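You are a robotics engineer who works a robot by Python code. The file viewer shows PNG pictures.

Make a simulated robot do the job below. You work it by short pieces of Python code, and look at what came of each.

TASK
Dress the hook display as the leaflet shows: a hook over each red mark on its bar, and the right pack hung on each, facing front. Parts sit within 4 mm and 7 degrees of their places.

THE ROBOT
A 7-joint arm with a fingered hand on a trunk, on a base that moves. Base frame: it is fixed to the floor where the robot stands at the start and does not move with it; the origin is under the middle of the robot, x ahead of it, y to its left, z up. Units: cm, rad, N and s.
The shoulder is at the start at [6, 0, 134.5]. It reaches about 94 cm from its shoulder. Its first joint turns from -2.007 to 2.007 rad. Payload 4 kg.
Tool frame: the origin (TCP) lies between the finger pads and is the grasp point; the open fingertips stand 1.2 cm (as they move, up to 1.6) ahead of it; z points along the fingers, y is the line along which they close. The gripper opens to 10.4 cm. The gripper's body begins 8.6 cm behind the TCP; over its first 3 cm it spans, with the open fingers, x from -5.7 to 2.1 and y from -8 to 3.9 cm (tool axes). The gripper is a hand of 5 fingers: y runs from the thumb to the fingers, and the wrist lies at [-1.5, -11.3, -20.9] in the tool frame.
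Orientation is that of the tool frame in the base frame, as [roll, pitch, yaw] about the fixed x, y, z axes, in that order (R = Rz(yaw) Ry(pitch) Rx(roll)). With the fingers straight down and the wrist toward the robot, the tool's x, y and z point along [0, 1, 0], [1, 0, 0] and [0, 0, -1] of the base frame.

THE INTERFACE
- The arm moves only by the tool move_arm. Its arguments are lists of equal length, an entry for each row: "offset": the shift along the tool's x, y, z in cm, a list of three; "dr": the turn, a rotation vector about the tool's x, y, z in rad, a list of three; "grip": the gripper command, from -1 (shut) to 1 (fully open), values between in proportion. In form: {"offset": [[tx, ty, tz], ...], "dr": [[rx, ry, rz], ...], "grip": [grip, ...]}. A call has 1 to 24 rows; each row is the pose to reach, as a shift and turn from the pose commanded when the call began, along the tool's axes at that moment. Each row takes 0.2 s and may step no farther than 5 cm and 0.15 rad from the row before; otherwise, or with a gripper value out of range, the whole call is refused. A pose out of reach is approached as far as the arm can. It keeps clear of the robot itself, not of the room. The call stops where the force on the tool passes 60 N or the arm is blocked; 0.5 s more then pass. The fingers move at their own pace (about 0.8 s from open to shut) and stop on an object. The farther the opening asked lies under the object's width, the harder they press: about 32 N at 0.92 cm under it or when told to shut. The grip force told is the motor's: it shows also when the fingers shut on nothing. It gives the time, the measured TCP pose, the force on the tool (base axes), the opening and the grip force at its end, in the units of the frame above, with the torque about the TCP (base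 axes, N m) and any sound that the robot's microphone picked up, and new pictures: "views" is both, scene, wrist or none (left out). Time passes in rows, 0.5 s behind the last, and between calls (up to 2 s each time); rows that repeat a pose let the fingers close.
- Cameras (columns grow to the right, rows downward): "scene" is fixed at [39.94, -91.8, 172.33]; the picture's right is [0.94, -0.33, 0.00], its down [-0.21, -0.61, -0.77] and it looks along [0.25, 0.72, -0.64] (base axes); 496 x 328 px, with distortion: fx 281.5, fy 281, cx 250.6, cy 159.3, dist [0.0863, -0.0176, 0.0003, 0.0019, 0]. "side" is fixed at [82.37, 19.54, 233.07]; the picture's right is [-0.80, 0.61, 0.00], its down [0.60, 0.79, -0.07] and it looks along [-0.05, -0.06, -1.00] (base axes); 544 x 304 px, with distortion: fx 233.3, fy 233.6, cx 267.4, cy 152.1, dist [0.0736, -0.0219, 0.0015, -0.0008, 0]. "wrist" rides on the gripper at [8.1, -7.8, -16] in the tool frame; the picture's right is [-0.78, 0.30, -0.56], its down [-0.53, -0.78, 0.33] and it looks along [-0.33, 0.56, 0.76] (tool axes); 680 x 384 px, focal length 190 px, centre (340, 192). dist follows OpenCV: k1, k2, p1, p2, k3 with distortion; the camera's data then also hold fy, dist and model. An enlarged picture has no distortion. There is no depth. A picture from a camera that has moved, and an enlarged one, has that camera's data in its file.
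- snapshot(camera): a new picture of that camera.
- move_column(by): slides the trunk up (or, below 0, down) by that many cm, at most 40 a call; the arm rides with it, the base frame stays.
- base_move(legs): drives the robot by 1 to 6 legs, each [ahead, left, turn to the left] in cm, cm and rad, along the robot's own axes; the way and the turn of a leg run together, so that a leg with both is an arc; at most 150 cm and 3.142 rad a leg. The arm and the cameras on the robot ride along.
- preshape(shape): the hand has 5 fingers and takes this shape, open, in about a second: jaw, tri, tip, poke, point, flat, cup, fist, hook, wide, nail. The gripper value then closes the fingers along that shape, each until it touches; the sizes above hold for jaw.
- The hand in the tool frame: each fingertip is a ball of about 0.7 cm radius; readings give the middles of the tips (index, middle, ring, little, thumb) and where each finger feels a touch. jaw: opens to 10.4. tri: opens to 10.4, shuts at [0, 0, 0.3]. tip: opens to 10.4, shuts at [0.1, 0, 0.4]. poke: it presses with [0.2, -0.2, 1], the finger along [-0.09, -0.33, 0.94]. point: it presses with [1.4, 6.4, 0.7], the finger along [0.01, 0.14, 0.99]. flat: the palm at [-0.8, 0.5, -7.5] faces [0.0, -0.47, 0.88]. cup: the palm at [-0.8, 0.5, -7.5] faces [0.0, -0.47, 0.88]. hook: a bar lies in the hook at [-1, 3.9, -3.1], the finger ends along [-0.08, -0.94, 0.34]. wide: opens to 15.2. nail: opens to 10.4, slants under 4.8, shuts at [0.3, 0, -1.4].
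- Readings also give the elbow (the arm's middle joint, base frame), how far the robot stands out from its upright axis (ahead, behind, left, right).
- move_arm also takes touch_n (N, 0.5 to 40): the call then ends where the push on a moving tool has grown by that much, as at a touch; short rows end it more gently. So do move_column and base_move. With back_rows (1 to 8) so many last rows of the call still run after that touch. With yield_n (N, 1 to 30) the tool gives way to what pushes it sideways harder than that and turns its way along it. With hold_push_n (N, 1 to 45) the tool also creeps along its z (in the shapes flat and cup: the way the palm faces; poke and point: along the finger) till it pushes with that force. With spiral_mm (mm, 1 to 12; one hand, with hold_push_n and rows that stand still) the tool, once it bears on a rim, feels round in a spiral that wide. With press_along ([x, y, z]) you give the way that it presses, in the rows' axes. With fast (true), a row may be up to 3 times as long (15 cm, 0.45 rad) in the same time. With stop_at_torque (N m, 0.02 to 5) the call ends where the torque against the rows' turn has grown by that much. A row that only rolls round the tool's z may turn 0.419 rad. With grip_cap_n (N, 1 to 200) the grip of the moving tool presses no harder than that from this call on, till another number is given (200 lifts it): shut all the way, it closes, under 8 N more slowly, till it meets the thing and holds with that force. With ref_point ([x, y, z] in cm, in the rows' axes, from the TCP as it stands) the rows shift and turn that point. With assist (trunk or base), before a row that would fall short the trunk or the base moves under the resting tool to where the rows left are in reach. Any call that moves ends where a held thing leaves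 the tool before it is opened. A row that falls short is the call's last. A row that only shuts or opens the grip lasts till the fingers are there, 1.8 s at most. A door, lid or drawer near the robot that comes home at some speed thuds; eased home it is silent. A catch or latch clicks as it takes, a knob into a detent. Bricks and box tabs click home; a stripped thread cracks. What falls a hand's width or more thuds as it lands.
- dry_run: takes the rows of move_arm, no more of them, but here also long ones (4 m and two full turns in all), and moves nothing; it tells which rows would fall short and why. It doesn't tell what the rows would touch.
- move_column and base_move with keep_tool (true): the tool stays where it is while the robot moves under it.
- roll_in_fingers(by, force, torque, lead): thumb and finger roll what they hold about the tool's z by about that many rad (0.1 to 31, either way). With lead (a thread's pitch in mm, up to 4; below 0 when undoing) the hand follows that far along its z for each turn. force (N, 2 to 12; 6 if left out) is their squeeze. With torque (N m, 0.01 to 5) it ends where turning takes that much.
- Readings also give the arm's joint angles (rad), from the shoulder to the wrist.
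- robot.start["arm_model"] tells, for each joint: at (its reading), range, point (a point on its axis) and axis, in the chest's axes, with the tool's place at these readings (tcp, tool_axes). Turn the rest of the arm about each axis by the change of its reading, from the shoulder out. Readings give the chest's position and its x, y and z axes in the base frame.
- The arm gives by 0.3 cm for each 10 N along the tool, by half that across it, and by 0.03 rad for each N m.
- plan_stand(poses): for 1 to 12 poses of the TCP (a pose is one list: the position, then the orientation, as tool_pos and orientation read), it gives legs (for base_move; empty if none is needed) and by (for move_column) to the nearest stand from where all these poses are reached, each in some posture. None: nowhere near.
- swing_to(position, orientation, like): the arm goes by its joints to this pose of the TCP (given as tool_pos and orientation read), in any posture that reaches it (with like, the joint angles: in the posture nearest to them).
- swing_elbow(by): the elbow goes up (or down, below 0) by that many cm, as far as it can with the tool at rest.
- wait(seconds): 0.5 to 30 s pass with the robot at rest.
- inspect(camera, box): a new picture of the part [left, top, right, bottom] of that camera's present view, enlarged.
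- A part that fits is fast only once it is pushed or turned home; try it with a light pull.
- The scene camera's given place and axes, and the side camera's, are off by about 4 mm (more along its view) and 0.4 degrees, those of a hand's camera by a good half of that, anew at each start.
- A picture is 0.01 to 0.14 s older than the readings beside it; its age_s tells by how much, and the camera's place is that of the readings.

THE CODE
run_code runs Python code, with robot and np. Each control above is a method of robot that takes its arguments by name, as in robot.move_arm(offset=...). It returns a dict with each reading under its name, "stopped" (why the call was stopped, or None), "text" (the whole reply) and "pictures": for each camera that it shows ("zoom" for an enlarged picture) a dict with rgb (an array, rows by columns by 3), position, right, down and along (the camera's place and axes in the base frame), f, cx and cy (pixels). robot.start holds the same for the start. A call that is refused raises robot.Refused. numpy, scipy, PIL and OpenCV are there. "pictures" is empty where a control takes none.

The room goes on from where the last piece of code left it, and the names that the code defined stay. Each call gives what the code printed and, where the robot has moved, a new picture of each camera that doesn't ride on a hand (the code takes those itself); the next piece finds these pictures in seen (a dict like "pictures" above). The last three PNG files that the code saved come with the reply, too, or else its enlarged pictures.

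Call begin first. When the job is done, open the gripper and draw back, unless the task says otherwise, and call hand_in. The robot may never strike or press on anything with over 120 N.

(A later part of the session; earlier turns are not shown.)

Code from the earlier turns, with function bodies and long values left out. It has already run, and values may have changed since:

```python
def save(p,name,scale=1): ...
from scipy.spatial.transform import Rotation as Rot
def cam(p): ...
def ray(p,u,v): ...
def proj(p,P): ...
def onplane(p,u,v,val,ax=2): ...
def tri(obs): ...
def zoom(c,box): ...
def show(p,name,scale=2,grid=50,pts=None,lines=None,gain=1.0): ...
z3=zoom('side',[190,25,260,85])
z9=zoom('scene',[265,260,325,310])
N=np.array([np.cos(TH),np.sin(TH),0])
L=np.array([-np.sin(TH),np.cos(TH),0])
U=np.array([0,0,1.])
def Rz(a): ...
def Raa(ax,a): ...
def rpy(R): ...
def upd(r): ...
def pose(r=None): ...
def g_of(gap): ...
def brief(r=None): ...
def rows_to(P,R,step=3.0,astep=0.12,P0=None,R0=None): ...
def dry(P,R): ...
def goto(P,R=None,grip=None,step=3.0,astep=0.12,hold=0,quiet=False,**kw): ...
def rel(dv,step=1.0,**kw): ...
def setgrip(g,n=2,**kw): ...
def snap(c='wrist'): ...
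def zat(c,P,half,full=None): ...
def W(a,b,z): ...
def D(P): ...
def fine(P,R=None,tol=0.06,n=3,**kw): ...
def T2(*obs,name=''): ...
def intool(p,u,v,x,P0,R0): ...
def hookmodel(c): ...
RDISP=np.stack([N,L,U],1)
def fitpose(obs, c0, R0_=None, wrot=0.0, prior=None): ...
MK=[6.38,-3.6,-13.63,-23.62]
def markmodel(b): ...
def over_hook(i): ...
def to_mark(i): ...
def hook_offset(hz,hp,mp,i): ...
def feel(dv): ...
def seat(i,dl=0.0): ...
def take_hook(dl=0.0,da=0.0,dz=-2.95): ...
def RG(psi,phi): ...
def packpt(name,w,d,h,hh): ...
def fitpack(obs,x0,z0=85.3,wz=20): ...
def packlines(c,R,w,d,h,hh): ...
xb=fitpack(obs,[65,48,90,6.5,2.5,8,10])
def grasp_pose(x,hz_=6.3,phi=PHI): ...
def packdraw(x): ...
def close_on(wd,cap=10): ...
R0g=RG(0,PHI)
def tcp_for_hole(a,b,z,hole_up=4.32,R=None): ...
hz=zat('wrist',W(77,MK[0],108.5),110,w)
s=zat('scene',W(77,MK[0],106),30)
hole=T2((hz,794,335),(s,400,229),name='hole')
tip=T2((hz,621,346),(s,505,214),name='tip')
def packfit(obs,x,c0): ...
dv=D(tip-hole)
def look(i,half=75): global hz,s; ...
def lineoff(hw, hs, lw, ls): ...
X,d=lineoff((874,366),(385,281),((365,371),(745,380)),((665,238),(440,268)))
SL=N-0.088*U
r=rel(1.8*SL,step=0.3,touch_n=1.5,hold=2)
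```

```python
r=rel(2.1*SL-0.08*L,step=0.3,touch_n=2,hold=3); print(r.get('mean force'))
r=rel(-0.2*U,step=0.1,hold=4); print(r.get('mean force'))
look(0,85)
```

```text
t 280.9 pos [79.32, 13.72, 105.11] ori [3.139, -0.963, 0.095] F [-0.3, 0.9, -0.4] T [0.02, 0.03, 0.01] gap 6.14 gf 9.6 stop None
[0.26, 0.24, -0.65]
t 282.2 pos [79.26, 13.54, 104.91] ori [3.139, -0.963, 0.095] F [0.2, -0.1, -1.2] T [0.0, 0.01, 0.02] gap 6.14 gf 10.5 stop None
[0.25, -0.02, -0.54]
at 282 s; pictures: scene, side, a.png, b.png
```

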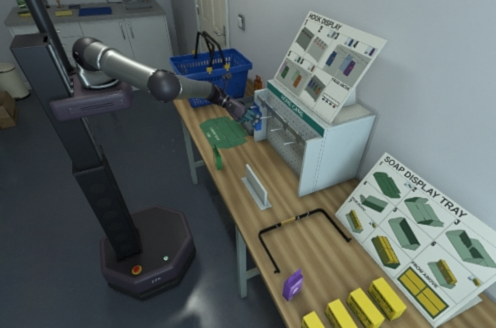

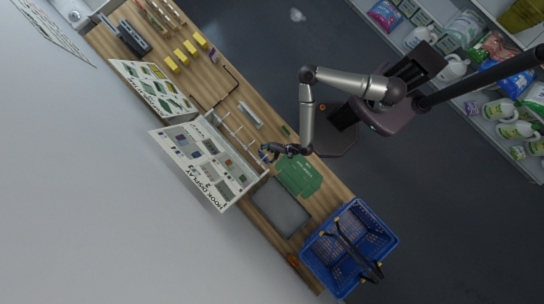

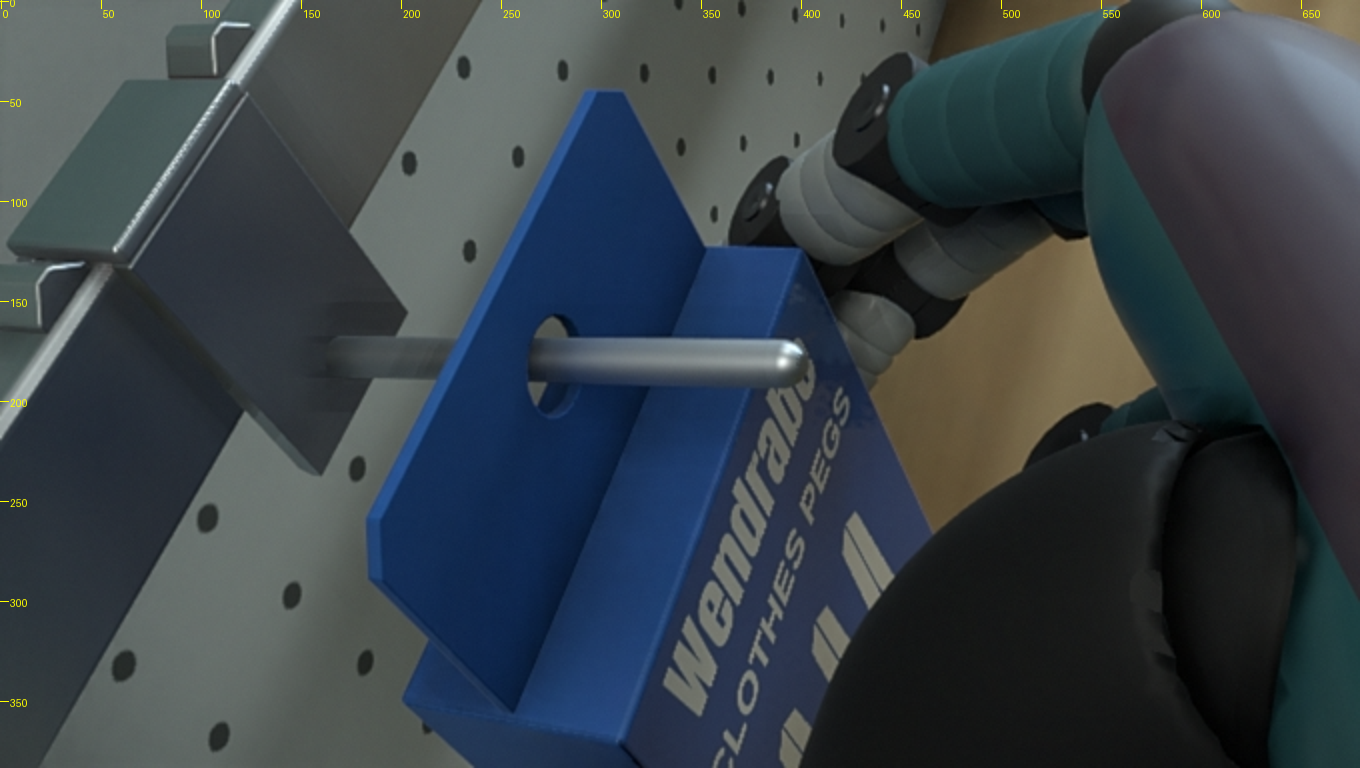

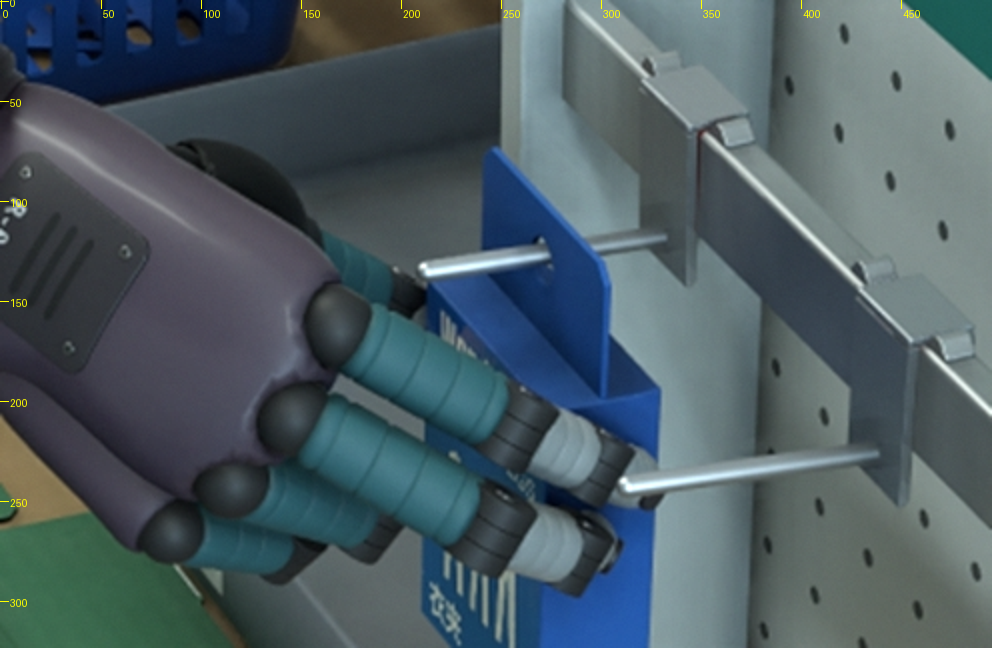

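```python
r=rel(-0.15*U,step=0.1,hold=4); print(r.get('mean force'))
r=setgrip(g_of(8.0),n=4)
look(0,85); import shutil; shutil.copy('b.png','c.png')
r=rel(-6*N+0.0*U,step=0.75)
r=upd(robot.wait(seconds=2))
hz=zat('wrist',W(80,MK[0],106),110); show(hz,'a.png')
s=zat('scene',W(80,MK[0],105),30); show(s,'b.png',gain=1.3)
```

```text
t 283.5 pos [79.34, 13.6, 104.8] ori [3.139, -0.963, 0.095] F [-0.2, -0.3, -0.9] T [0.01, 0.02, 0.01] gap 6.0 gf 10.5 stop None
[-0.16, -0.21, -0.66]
t 285.1 pos [79.34, 13.6, 104.82] ori [3.139, -0.963, 0.095] F [-1.2, 0.6, 0.0] T [0.0, 0.01, 0.02] gap 8.1 gf 0.1 stop None
t 287.4 pos [73.43, 13.16, 104.9] ori [3.139, -0.963, 0.095] F [-0.5, -0.3, 0.5] T [-0.01, 0.02, 0.04] gap 8.09 gf 0.1 stop None
at 289 s; pictures: scene, side, c.png, a.png, b.png
```

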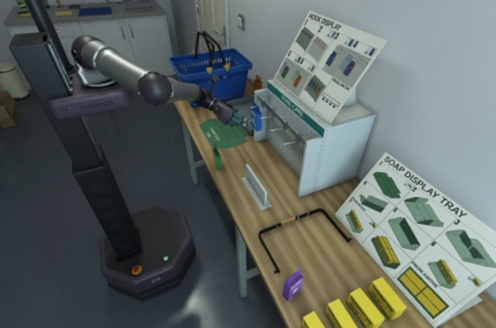

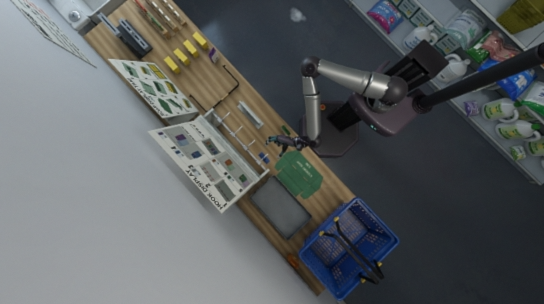

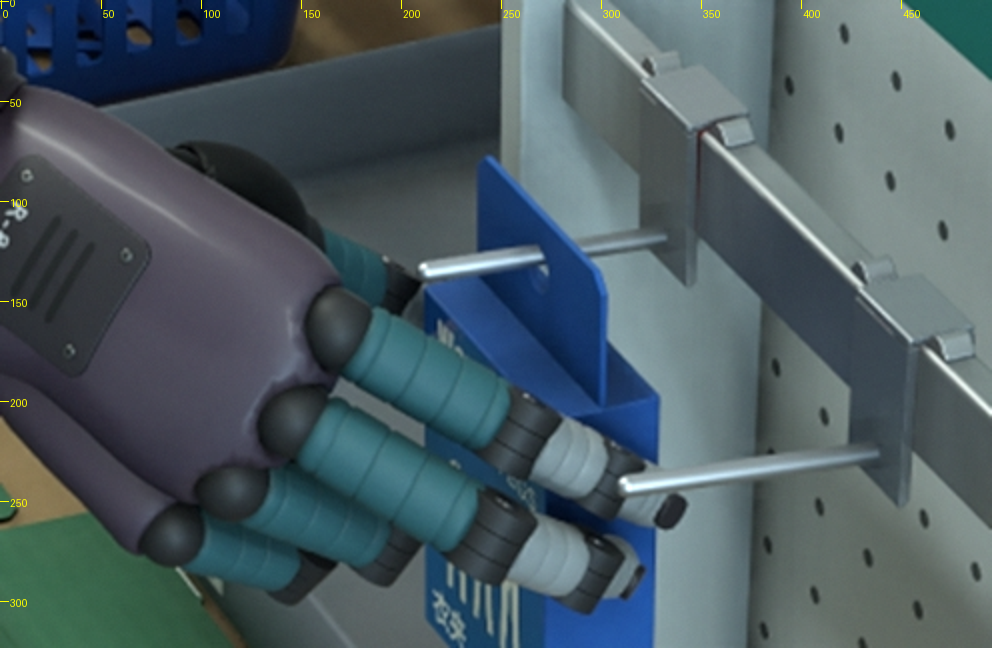

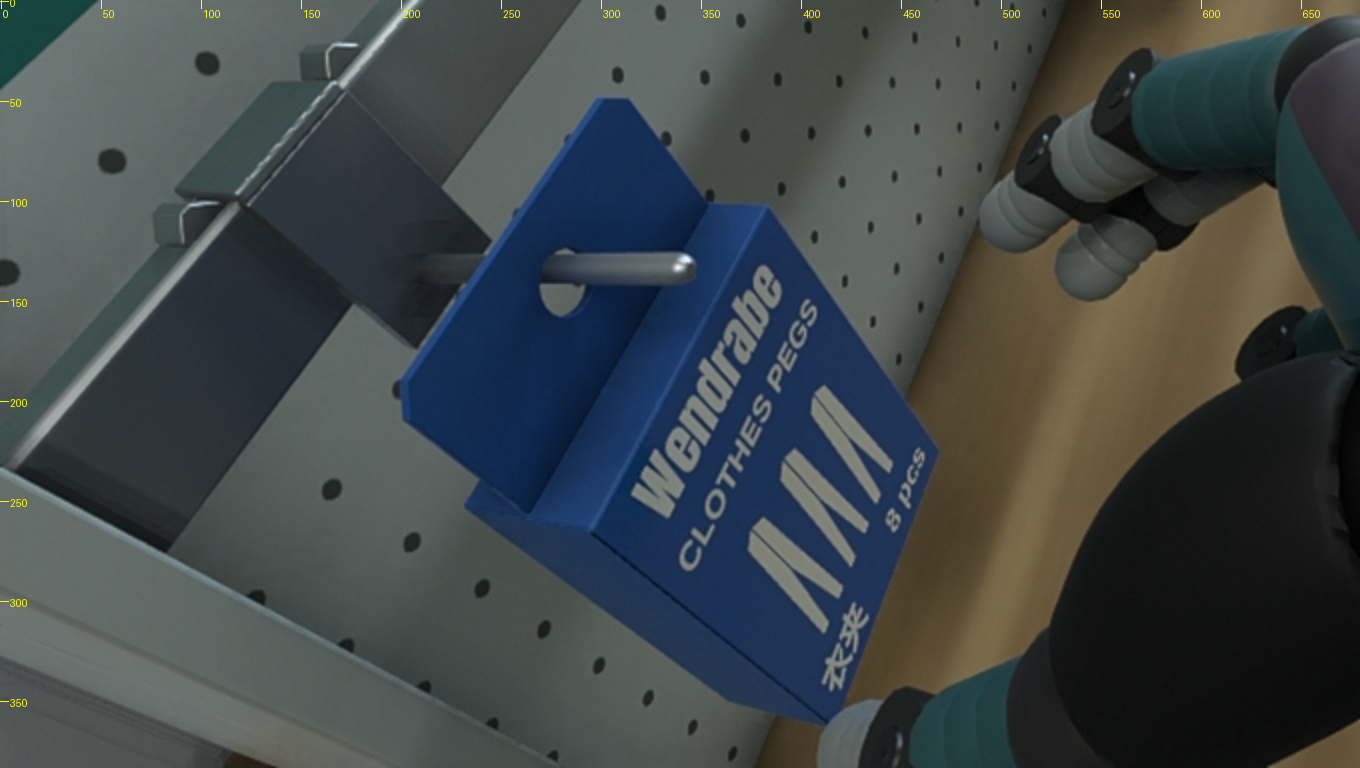

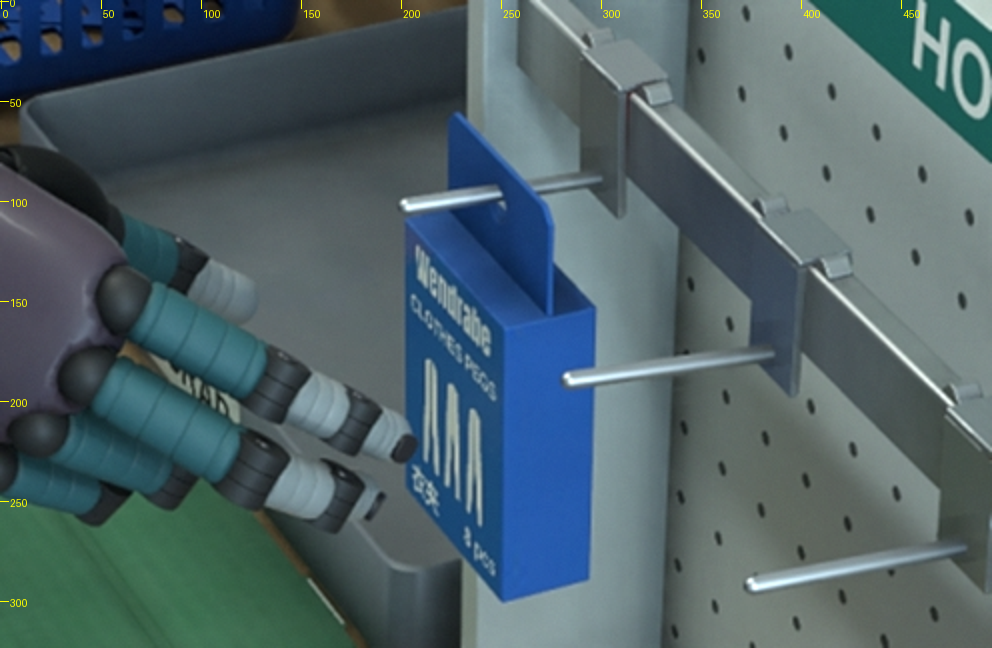

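```python
packfit([(hz,'FLT',593,532),(hz,'FRT',767,205),(hz,'BLT',464,507),(hz,'hole',563,283),(hz,'FRB',939,450),(hz,'BLB',729,700),(hz,'FLB',829,724)],xb,W(80.4,6.4,98.2))
packfit([(s,'FLT',405,221),(s,'FRT',505,327),(s,'BRT',595,308),(s,'BRB',589,579),(s,'FRB',503,602),(s,'FLB',406,492)],xb,W(80.4,6.4,98.2))
T2((hz,682,268),(s,407,205),name='tip');T2((hz,563,283),(s,498,202),name='hole')
xp=fitpack([(z9,'FLT',429,372),(z9,'FRT',608,215),(z9,'FLB',400,540),(z9,'BLT',354,292),(z9,'BLB',328,459),(z9,'hole',492,212),
            (z3,'BRT',405,333),(z3,'BLT',457,257),(z3,'BRB',434,391),(z3,'BLB',483,325),(z3,'FRT',372,313),(z3,'hole',406,270)],[60.5,-63.3,100,5.5,2.5,8,10],z0=85.1)
for psi in (xp[2],):
    for phi in (35,50,65):
        R=RG(psi,phi); c=W(xp[0],xp[1],91)
        print(phi,'wrist',D(c+R@np.array([-1.5,-11.3,-20.9])),robot.plan_stand(poses=[[float(x) for x in list(p)+rpy(R)] for p in (c,c-6*R[:,2],c+12*U)])['text'])
```

```text
c [80.614  6.313 98.149] rot deg [-0.036 -0.098  0.061] hole [ 80.596   6.32  108.772] res [-0.8 -0.7  0.2  0.5 -0.1 -0.1  0.5  0.6 -0.4 -0.8 -1.6 -0.6  2.2  1. ]
c [80.641  6.974 97.392] rot deg [-1.47   0.413  0.006] hole [ 80.718   7.247 108.012] res [-0.1  0.7 -0.3  0.4  0.7 -0.8  0.4  0.2 -0.7 -0.1  0.1 -0.4]
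tip [ 77.589   6.328 109.344] [0.134 0.134]
hole [ 80.341   6.375 108.8  ] [0.16 0.16]
a,b,psi,w,d,h,hole,z [ 59.861 -63.007 102.895   5.68    2.164   7.907   9.724  85.093] res [-0.4 -0.6  4.7  0.6 -1.2 -1.4  2.7  0.1  2.6  0.9  2.8 -0.   3.5 -0.9  5.4 -1.   3.8  0.1  5.7 -3.1  5.2 -1.   6.  -1.2 -0.1]
35 wrist [ 52.858 -83.056 101.759] legs: [[15.0, -67.5, 0.0]]
by: 0.0
50 wrist [ 52.1   -79.745 106.046] legs: [[15.0, -60.0, 0.0]]
by: 0.0
65 wrist [ 51.12  -75.464 109.308] legs: [[7.5, -52.5, 0.0]]
by: -10.0
at 289 s; pictures: scene, side
```

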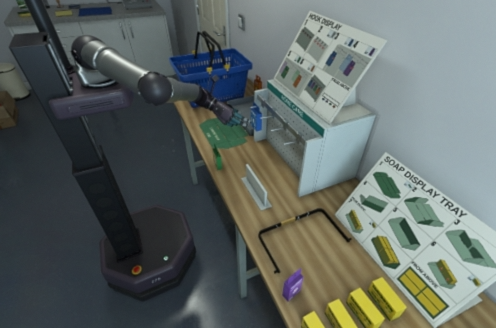

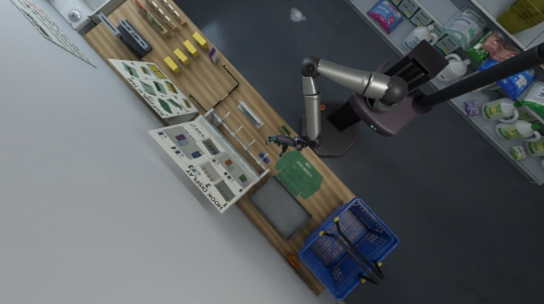

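```python
goto(W(66,8,112),R0g,quiet=True,grip=1.0)
r=goto(W(62,22,118),RG(100,60),astep=0.12); print(r['joint angles'],r['elbow'])
r=upd(robot.base_move(legs=[[0,-80,-0.016]])); brief(); print(D(pose()[0]),r['robot x, y, heading'],r['elbow'])
r=goto(W(62,-72,112),RG(100,55)); print(r['joint angles'],r['elbow'])
p1f=snap(); p1=zat('wrist',W(60,-67,89),85,p1f); show(p1f,'c.png',1.5); show(p1,'a.png')
ps=zoom('scene',[270,262,370,328]); show(ps,'b.png')
```

```text
t 295.0 pos [59.7, 27.54, 117.82] ori [3.139, -0.518, 1.829] F [0.1, -0.7, -1.0] T [0.01, 0.0, -0.02] gap 9.77 gf 0.0 stop None
[1.407, 0.92, 1.164, 2.145, -0.19, 0.25, -0.372] [27.71, -1.41, 156.25]
t 299.3 pos [66.66, -50.0, 117.76] ori [3.14, -0.519, 1.806] F [-0.8, 0.4, -0.4] T [-0.03, 0.0, 0.01] gap 9.77 gf 0.1 stop None
[ 61.912 -55.771 117.76 ] [21.18, -51.7, 0.083] [33.78, -78.46, 155.87]
t 301.6 pos [68.06, -66.36, 111.78] ori [3.14, -0.616, 1.832] F [-0.4, -0.1, -0.1] T [-0.01, -0.01, 0.05] gap 9.77 gf 0.1 stop None
[1.571, 1.271, 1.087, 1.724, -0.264, 0.696, -0.674] [29.51, -84.61, 144.88]
at 302 s; pictures: scene, side, c.png, a.png, b.png
```

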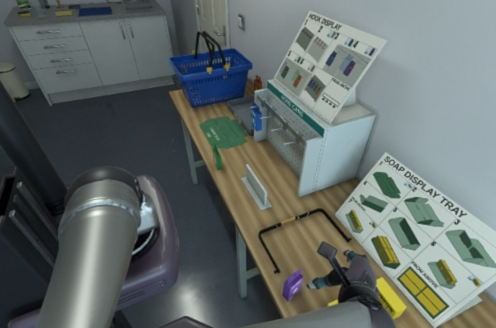

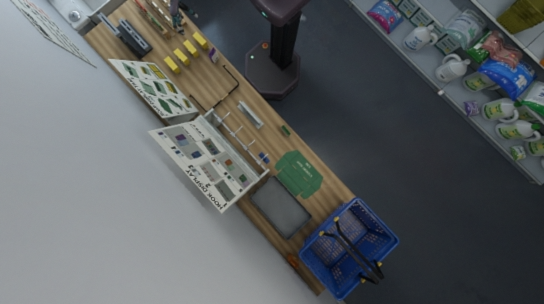

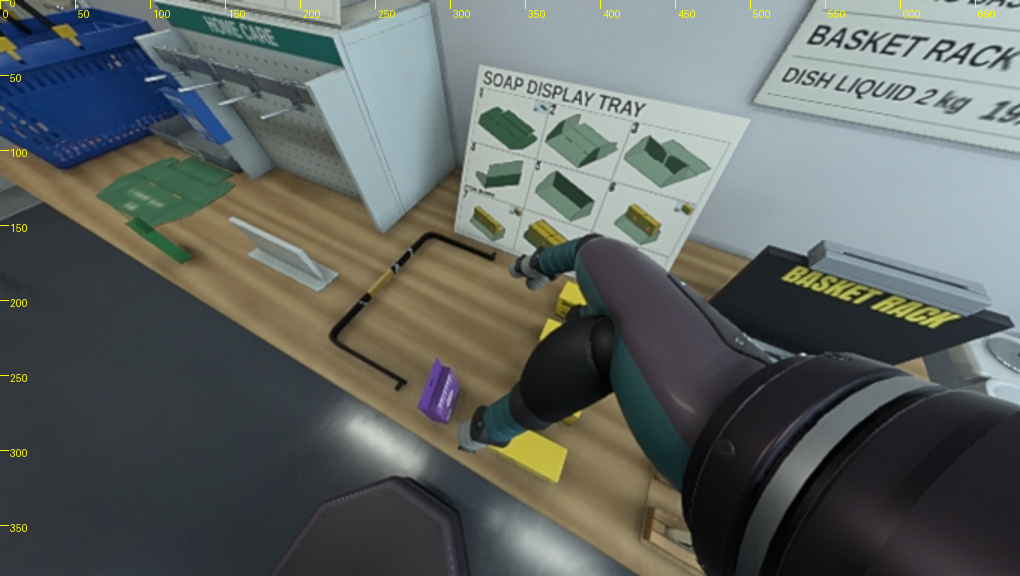

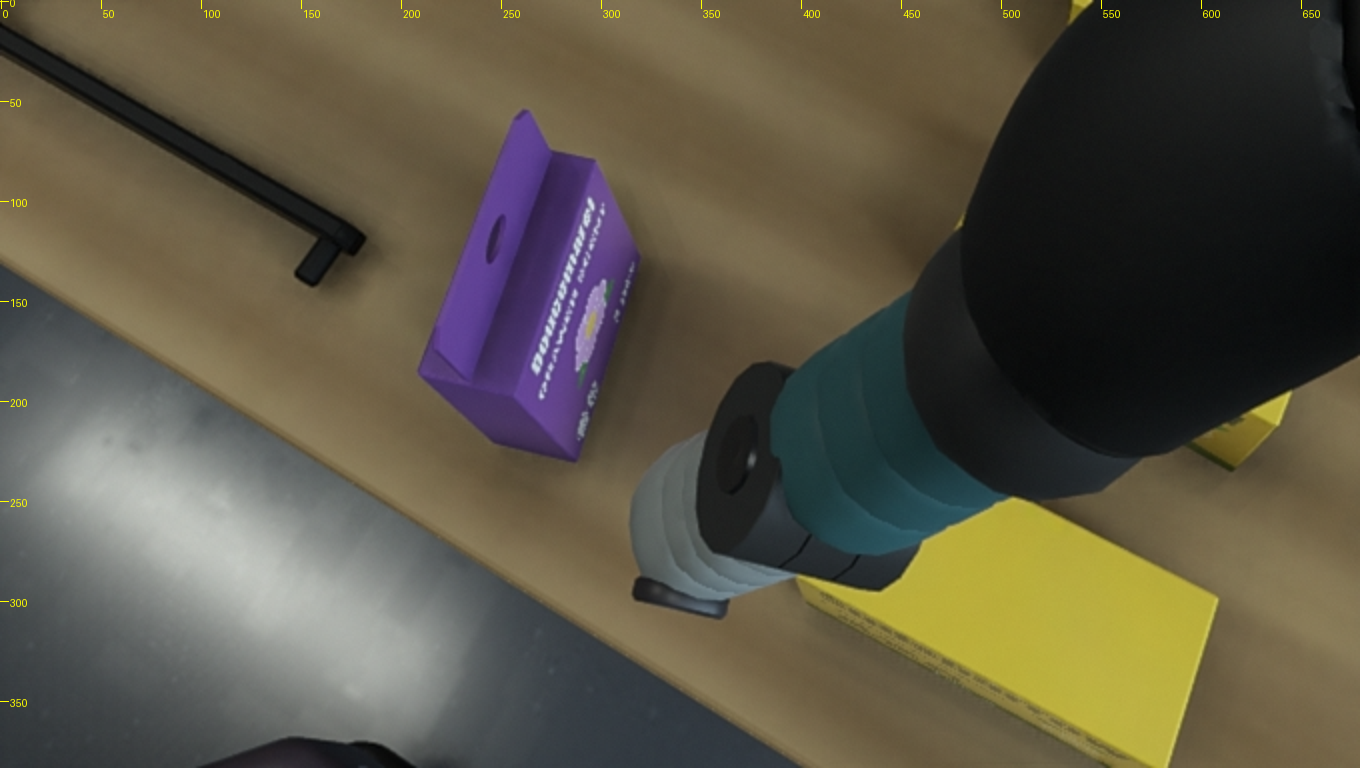

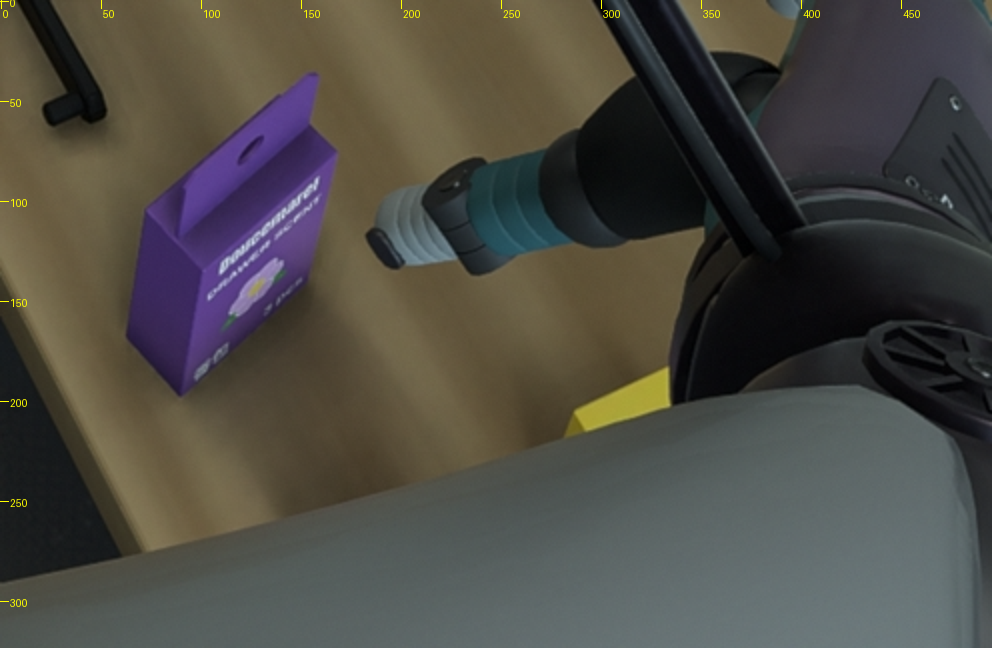

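```python
obsP=[(p1,'FLT',513,396),(p1,'FRT',596,159),(p1,'FLB',577,461),(p1,'BLT',417,372),(p1,'BLB',494,442),(p1,'FRB',640,257),(p1,'hole',496,239)]
xp=fitpack(obsP+[(z9,'FLT',429,372,.3),(z9,'FRT',608,215,.3),(z9,'FLB',400,540,.3),(z9,'BLT',354,292,.3),(z9,'BLB',328,459,.3),(z9,'hole',492,212,.3)],xp[:7],z0=85.2)
T2((z9,921,556),(z3,353,170),name='yellow top near corner')
T2((p1,1218,598),(z3,212,110),name='yellow top far back'); T2((p1,1168,766),(z3,253,72),name='yellow top far front')
print(D(onplane(z3,311/2,209/2,91.5)),D(onplane(z3,353/2,170/2,91.5)),D(onplane(z3,377/2,222/2,85.2)),D(onplane(z3,337/2,257/2,85.2)))
print(D(onplane(z3,252/2,257/2,91.5)),D(onplane(z3,208/2,294/2,91.5)))
```

```text
a,b,psi,w,d,h,hole,z [ 59.951 -62.922 104.809   5.567   2.313   7.823   9.487  85.173] res [ 0.6 -0.1 -0.1  0.5 -1.2  0.8  0.3  0.3 -0.7  0.3 -0.  -0.4 -0.5  0.5  1.4 -0.5  1.4 -0.6  1.1 -0.9  1.2 -0.7  1.2 -0.7  1.  -0.2 -0.5]
yellow top near corner [ 61.063 -71.506  95.445] [2.812 2.812]
yellow top far back [ 61.619 -80.65   91.044] [0.303 0.303]
yellow top far front [ 58.222 -80.758  91.138] [0.293 0.293]
[ 61.617 -71.828  91.5  ] [ 58.149 -71.952  91.5  ] [ 58.137 -72.134  85.2  ] [ 61.488 -72.12   85.2  ]
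[ 66.197 -71.972  91.5  ] [ 69.652 -72.023  91.5  ]
at 302 s; pictures: none, as the robot has not moved
```

```python
PHI=48
Pg,Rg=grasp_pose(xp,5.85,PHI)
print(dry(Pg,Rg))
r=fine(Pg-3*Rg[:,2]+5*U,Rg,n=1,grip=g_of(9.0)); print(r['joint angles'])
w=snap(); p2=zat('wrist',W(xp[0],xp[1],91),85,w); show(p2,'a.png',lines=packdraw(xp))
r=fine(Pg,Rg,n=1,touch_n=2.5,step=0.8); print(r['joint angles'],r['fingertips'])
w=snap(); hz=zat('wrist',Pg+0.5*U,120,w); show(hz,'b.png',lines=packdraw(xp),pts=[pose()[0]+pose()[1]@np.array(f) for f in r['fingertips']])
zz=zat('side',Pg-4*L,40); show(zz,'c.png',gain=1.4)
```

```text
every row is in reach
fingertips at the last pose, as now bent (base frame): [[70.8, -54.6, 91.8], [71.3, -55.8, 90.6], [66.9, -62.9, 93.9], [67.2, -64.2, 93.6], [60.0, -59.3, 91.3]]
at D [ 60.455 -65.058  98.54 ] err [-0.069  0.031  0.027] rot err [-0.003 -0.003  0.001] F [-0.6, 1.0, -0.1] gap 8.99 stop None
[1.478, 1.611, 0.941, 1.656, -0.367, 0.611, -0.803]
at D [ 60.102 -63.169  91.35 ] err [ 0.092 -0.02   0.066] rot err [0.008 0.004 0.003] F [0.2, -0.1, -0.5] gap 8.99 stop None
[1.436, 1.77, 0.876, 1.55, -0.396, 0.574, -0.888] [[0.87, 5.22, 0.46], [-0.91, 5.27, 0.34], [-2.49, -0.69, -5.54], [-3.67, -0.75, -6.24], [-0.02, -5.32, 0.3]]
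at 309 s; pictures: scene, side, a.png, b.png, c.png
```

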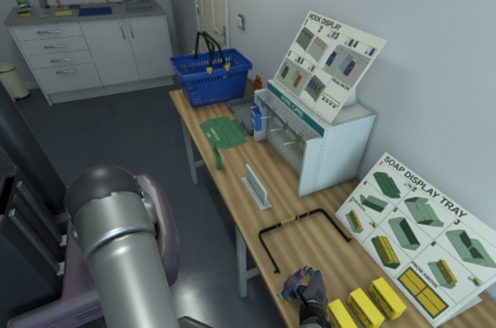

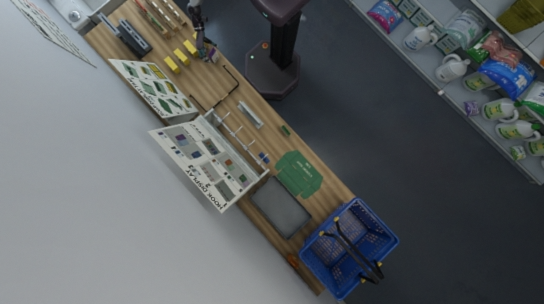

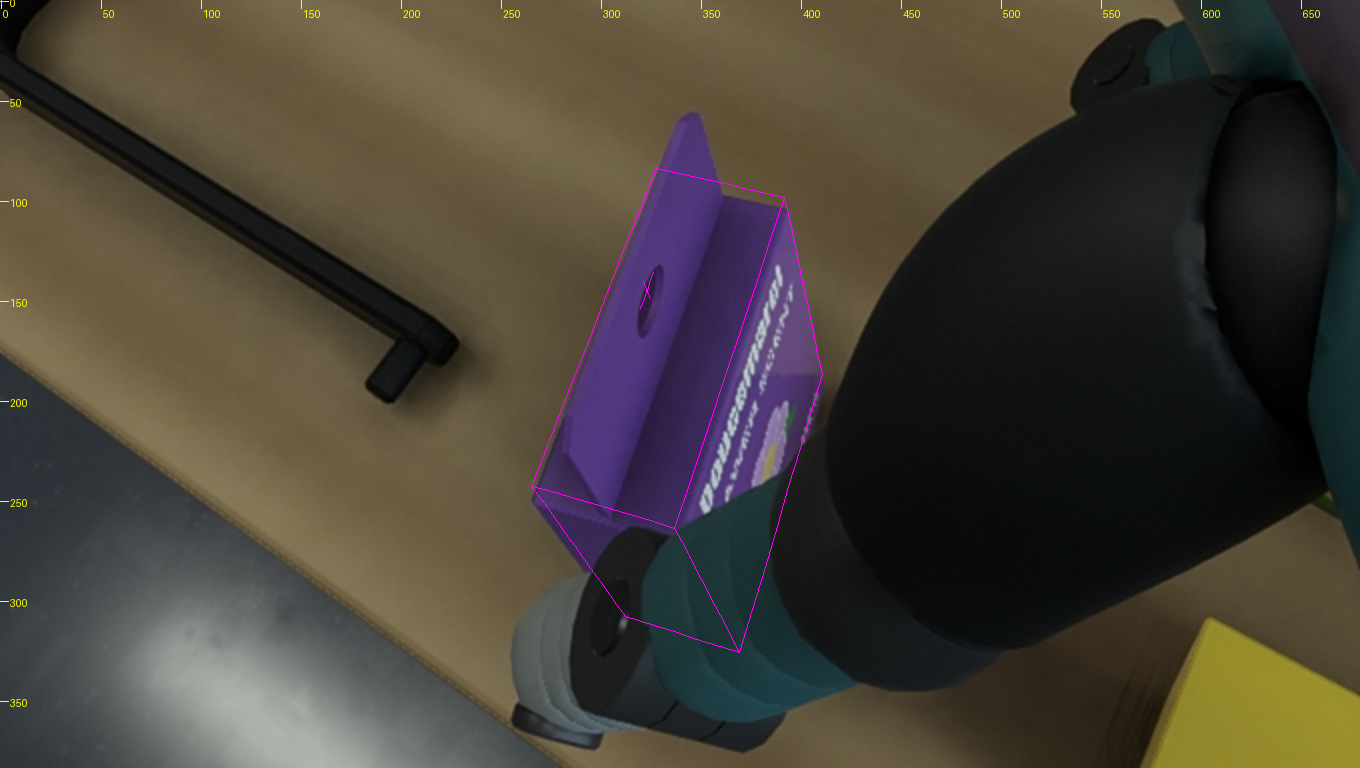

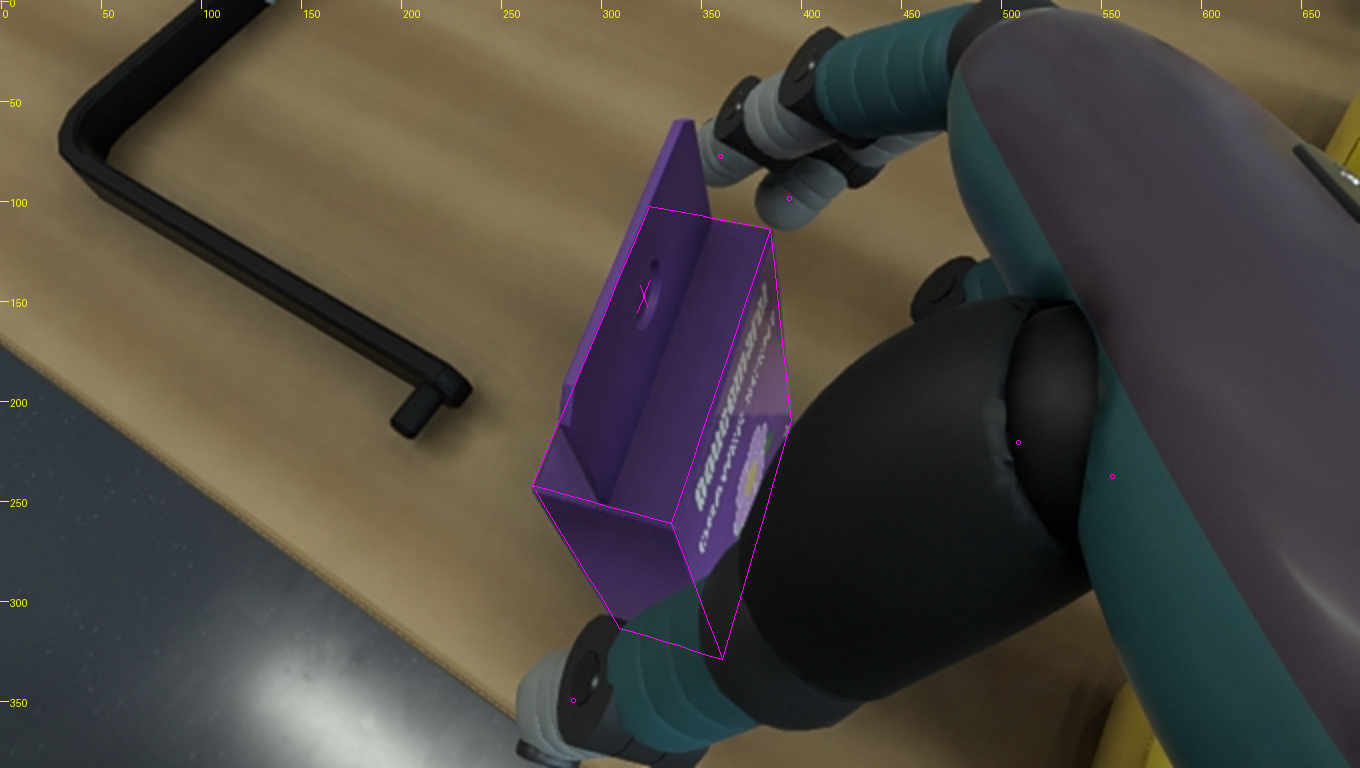

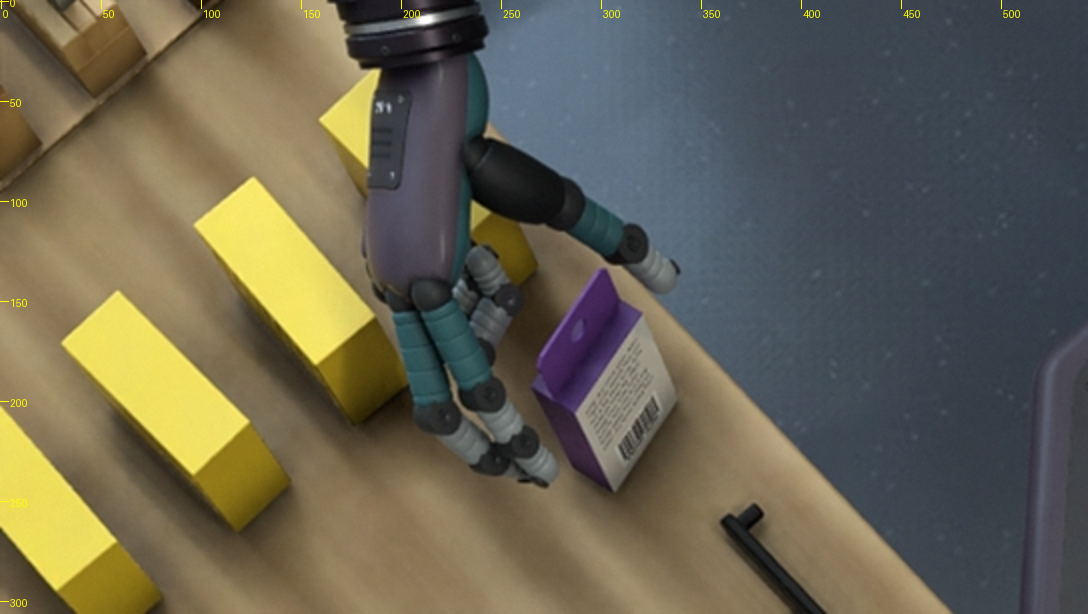

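```python
r=rel(-0.1*pose()[1][:,1],hold=1)
r=close_on(5.6)
hz=zat('wrist',Pg+0.5*U,120); show(hz,'a.png',lines=packdraw(xp))
t=r.get('touch')
if t and t[4] is not None and t[0] is not None and t[1] is not None:
    r=rel(3*U,step=0.6,hold=3); print(r['fingertips'],r.get('touch'),r.get('mean force'))
    P1,R1=pose()
    hz=zat('wrist',P1+0.5*U,120); show(hz,'b.png',lines=packdraw(xp+np.array([0,0,0,0,0,0,0,3])))
```

```text
t 309.0 pos [65.51, -57.56, 91.39] ori [-3.134, -0.734, 1.918] F [0.8, 0.2, -0.5] T [0.02, -0.01, -0.03] gap 8.99 gf 0.1 stop None
t 310.4 pos [65.51, -57.56, 91.39] ori [-3.135, -0.738, 1.918] F [-0.1, 0.1, 0.1] T [-0.01, -0.02, 0.0] gap 6.33 gf 0.0 stop None
t 311.9 pos [65.44, -57.61, 91.44] ori [-3.135, -0.738, 1.918] F [0.4, 0.5, 1.5] T [-0.01, 0.0, 0.03] gap 5.06 gf 10.3 stop None
[[0.91, 3.29, 0.44], [-0.93, 3.24, 0.3], [-2.46, -0.7, -6.21], [-3.55, -0.85, -6.75], [0.08, -3.33, 0.32]] [[0.87, 2.84, 0.45], [-0.89, 2.69, 0.34], None, None, [0.18, -2.64, 0.34]] [-0.01, 0.23, 0.01]
t 313.6 pos [65.39, -57.53, 94.46] ori [-3.135, -0.734, 1.918] F [0.6, -0.2, -0.4] T [0.0, 0.01, 0.01] gap 5.04 gf 10.1 stop None
[[0.91, 3.29, 0.44], [-0.93, 3.24, 0.3], [-2.5, -0.48, -6.5], [-3.73, -0.64, -7.03], [0.05, -3.26, 0.3]] [[0.74, 2.77, 0.41], [-0.85, 2.75, 0.33], None, None, [-0.01, -2.69, 0.3]] [0.14, -0.07, -0.28]
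at 314 s; pictures: scene, side, a.png, b.png
```

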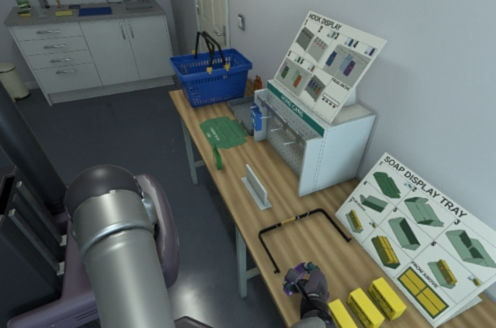

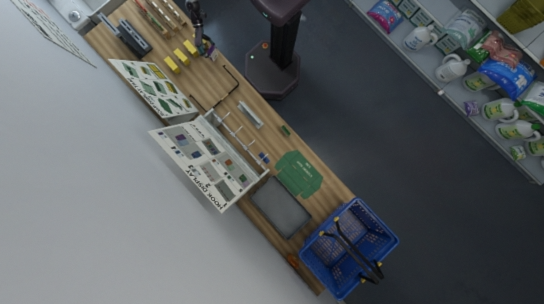

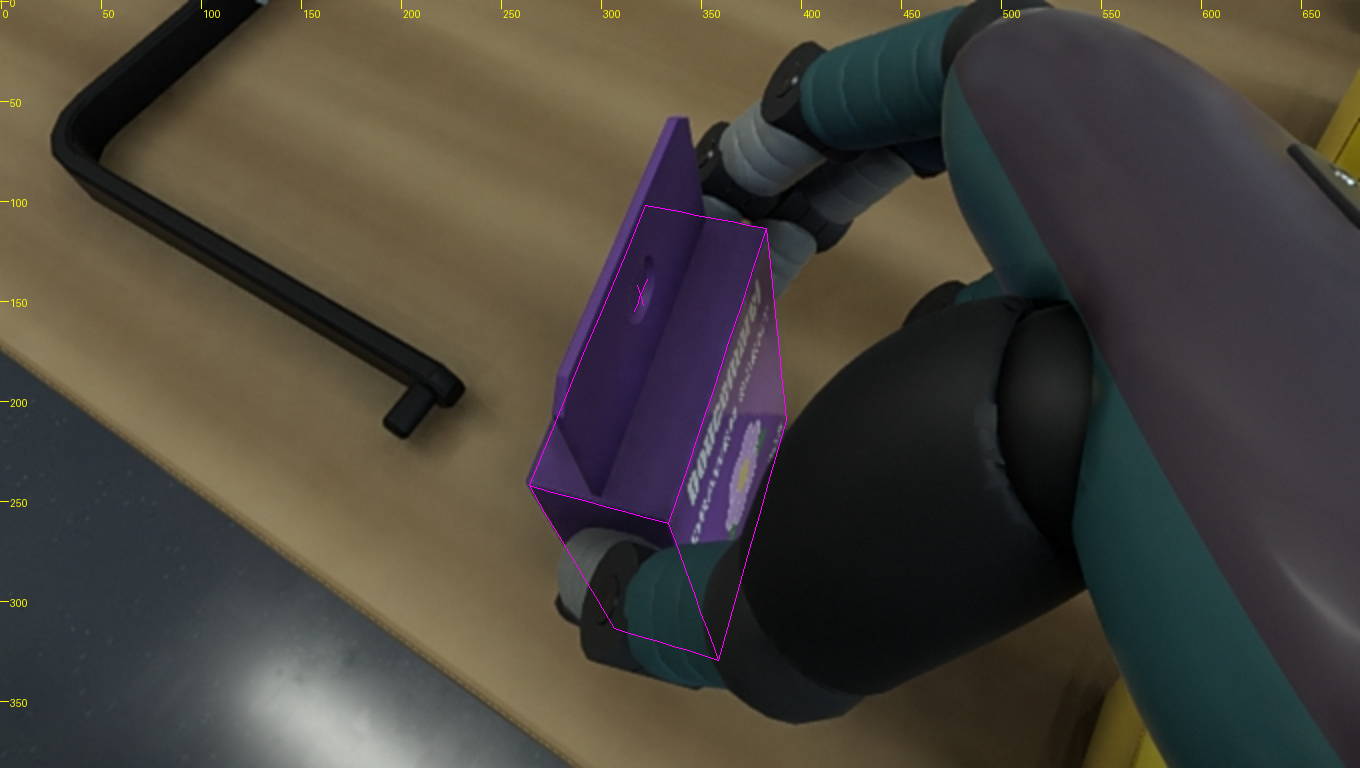

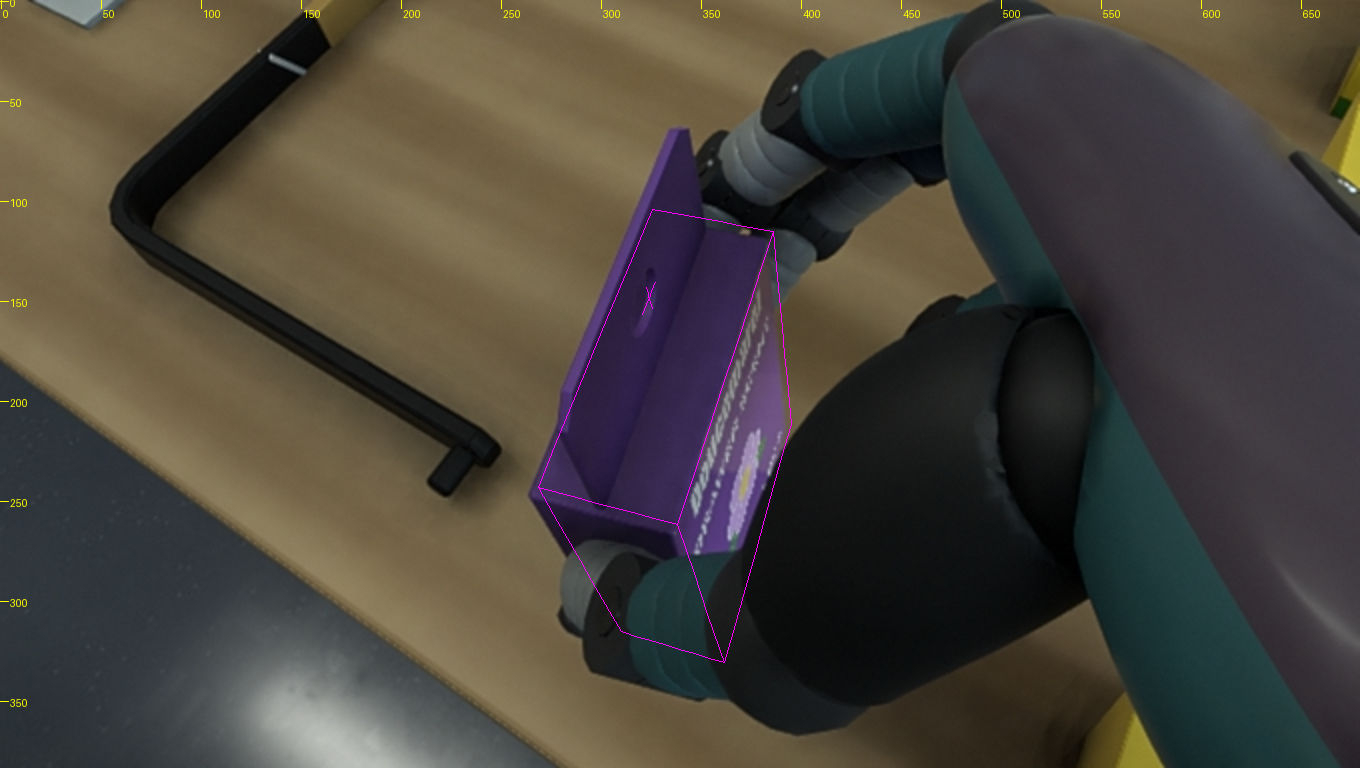

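```python
goto(W(61,-62,110),Rg,quiet=True)
r=goto(W(63,-62,112),RG(40,PHI),astep=0.1); print(r['joint angles'],r['elbow'])
r=upd(robot.base_move(legs=[[0,62,0.005]])); brief(); print(D(pose()[0]),r['robot x, y, heading'],r['touch'])
R0g=RG(0,PHI); HU=xp[6]-5.9
print(dry(tcp_for_hole(80.4,MK[1],109.0,HU),R0g))
r=goto(W(67,MK[1],107),R0g,astep=0.1)
r=fine(tcp_for_hole(74.5,MK[1],109.5,HU),R0g,n=1); print(r['joint angles'],r['elbow'],r['touch'])
def look0(i):
    global hz,s
    hz=zat('wrist',W(77,MK[i],108.5),110); show(hz,'a.png',gain=1.2)
    s=zat('scene',W(77,MK[i],106),30); show(s,'b.png',gain=1.3)
look0(1)
```

```text
t 318.4 pos [68.49, -56.27, 111.92] ori [-3.141, -0.735, 0.785] F [-0.7, 0.1, -0.2] T [-0.01, 0.0, 0.03] gap 5.0 gf 10.7 stop None
[1.396, 1.189, 1.014, 2.412, 0.185, -0.86, -0.222] [35.31, -82.84, 147.73]
t 322.1 pos [63.22, 6.49, 112.15] ori [-3.139, -0.736, 0.795] F [-0.1, 0.5, -1.6] T [-0.01, 0.03, -0.01] gap 5.0 gf 9.1 stop None
[ 63.547   0.8   112.15 ] [15.86, 10.47, 0.093] [[0.92, 2.78, 0.39], [-0.96, 2.81, 0.4], None, None, [0.08, -2.84, 0.25]]
every row is in reach
fingertips at the last pose, as now bent (base frame): [[81.4, 0.6, 105.9], [80.1, 0.3, 104.7], [73.9, 3.5, 108.8], [72.7, 3.5, 108.3], [80.1, 7.0, 105.4]]
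t 324.4 pos [66.89, 2.59, 106.93] ori [3.141, -0.728, 0.09] F [0.2, 0.5, -0.8] T [-0.05, 0.03, -0.02] gap 5.0 gf 10.2 stop None
at D [ 74.311  -3.662 106.22 ] err [ 0.045 -0.062  0.047] rot err [0.001 0.008 0.001] F [-0.3, -0.6, 0.2] gap 4.95 stop None
[0.949, 1.527, 1.08, 1.967, 0.536, -1.527, -0.026] [44.7, -15.44, 136.6] [[0.89, 2.79, 0.42], [-0.86, 2.73, 0.4], None, None, [0.04, -2.82, 0.34]]
at 327 s; pictures: scene, side, a.png, b.png
```

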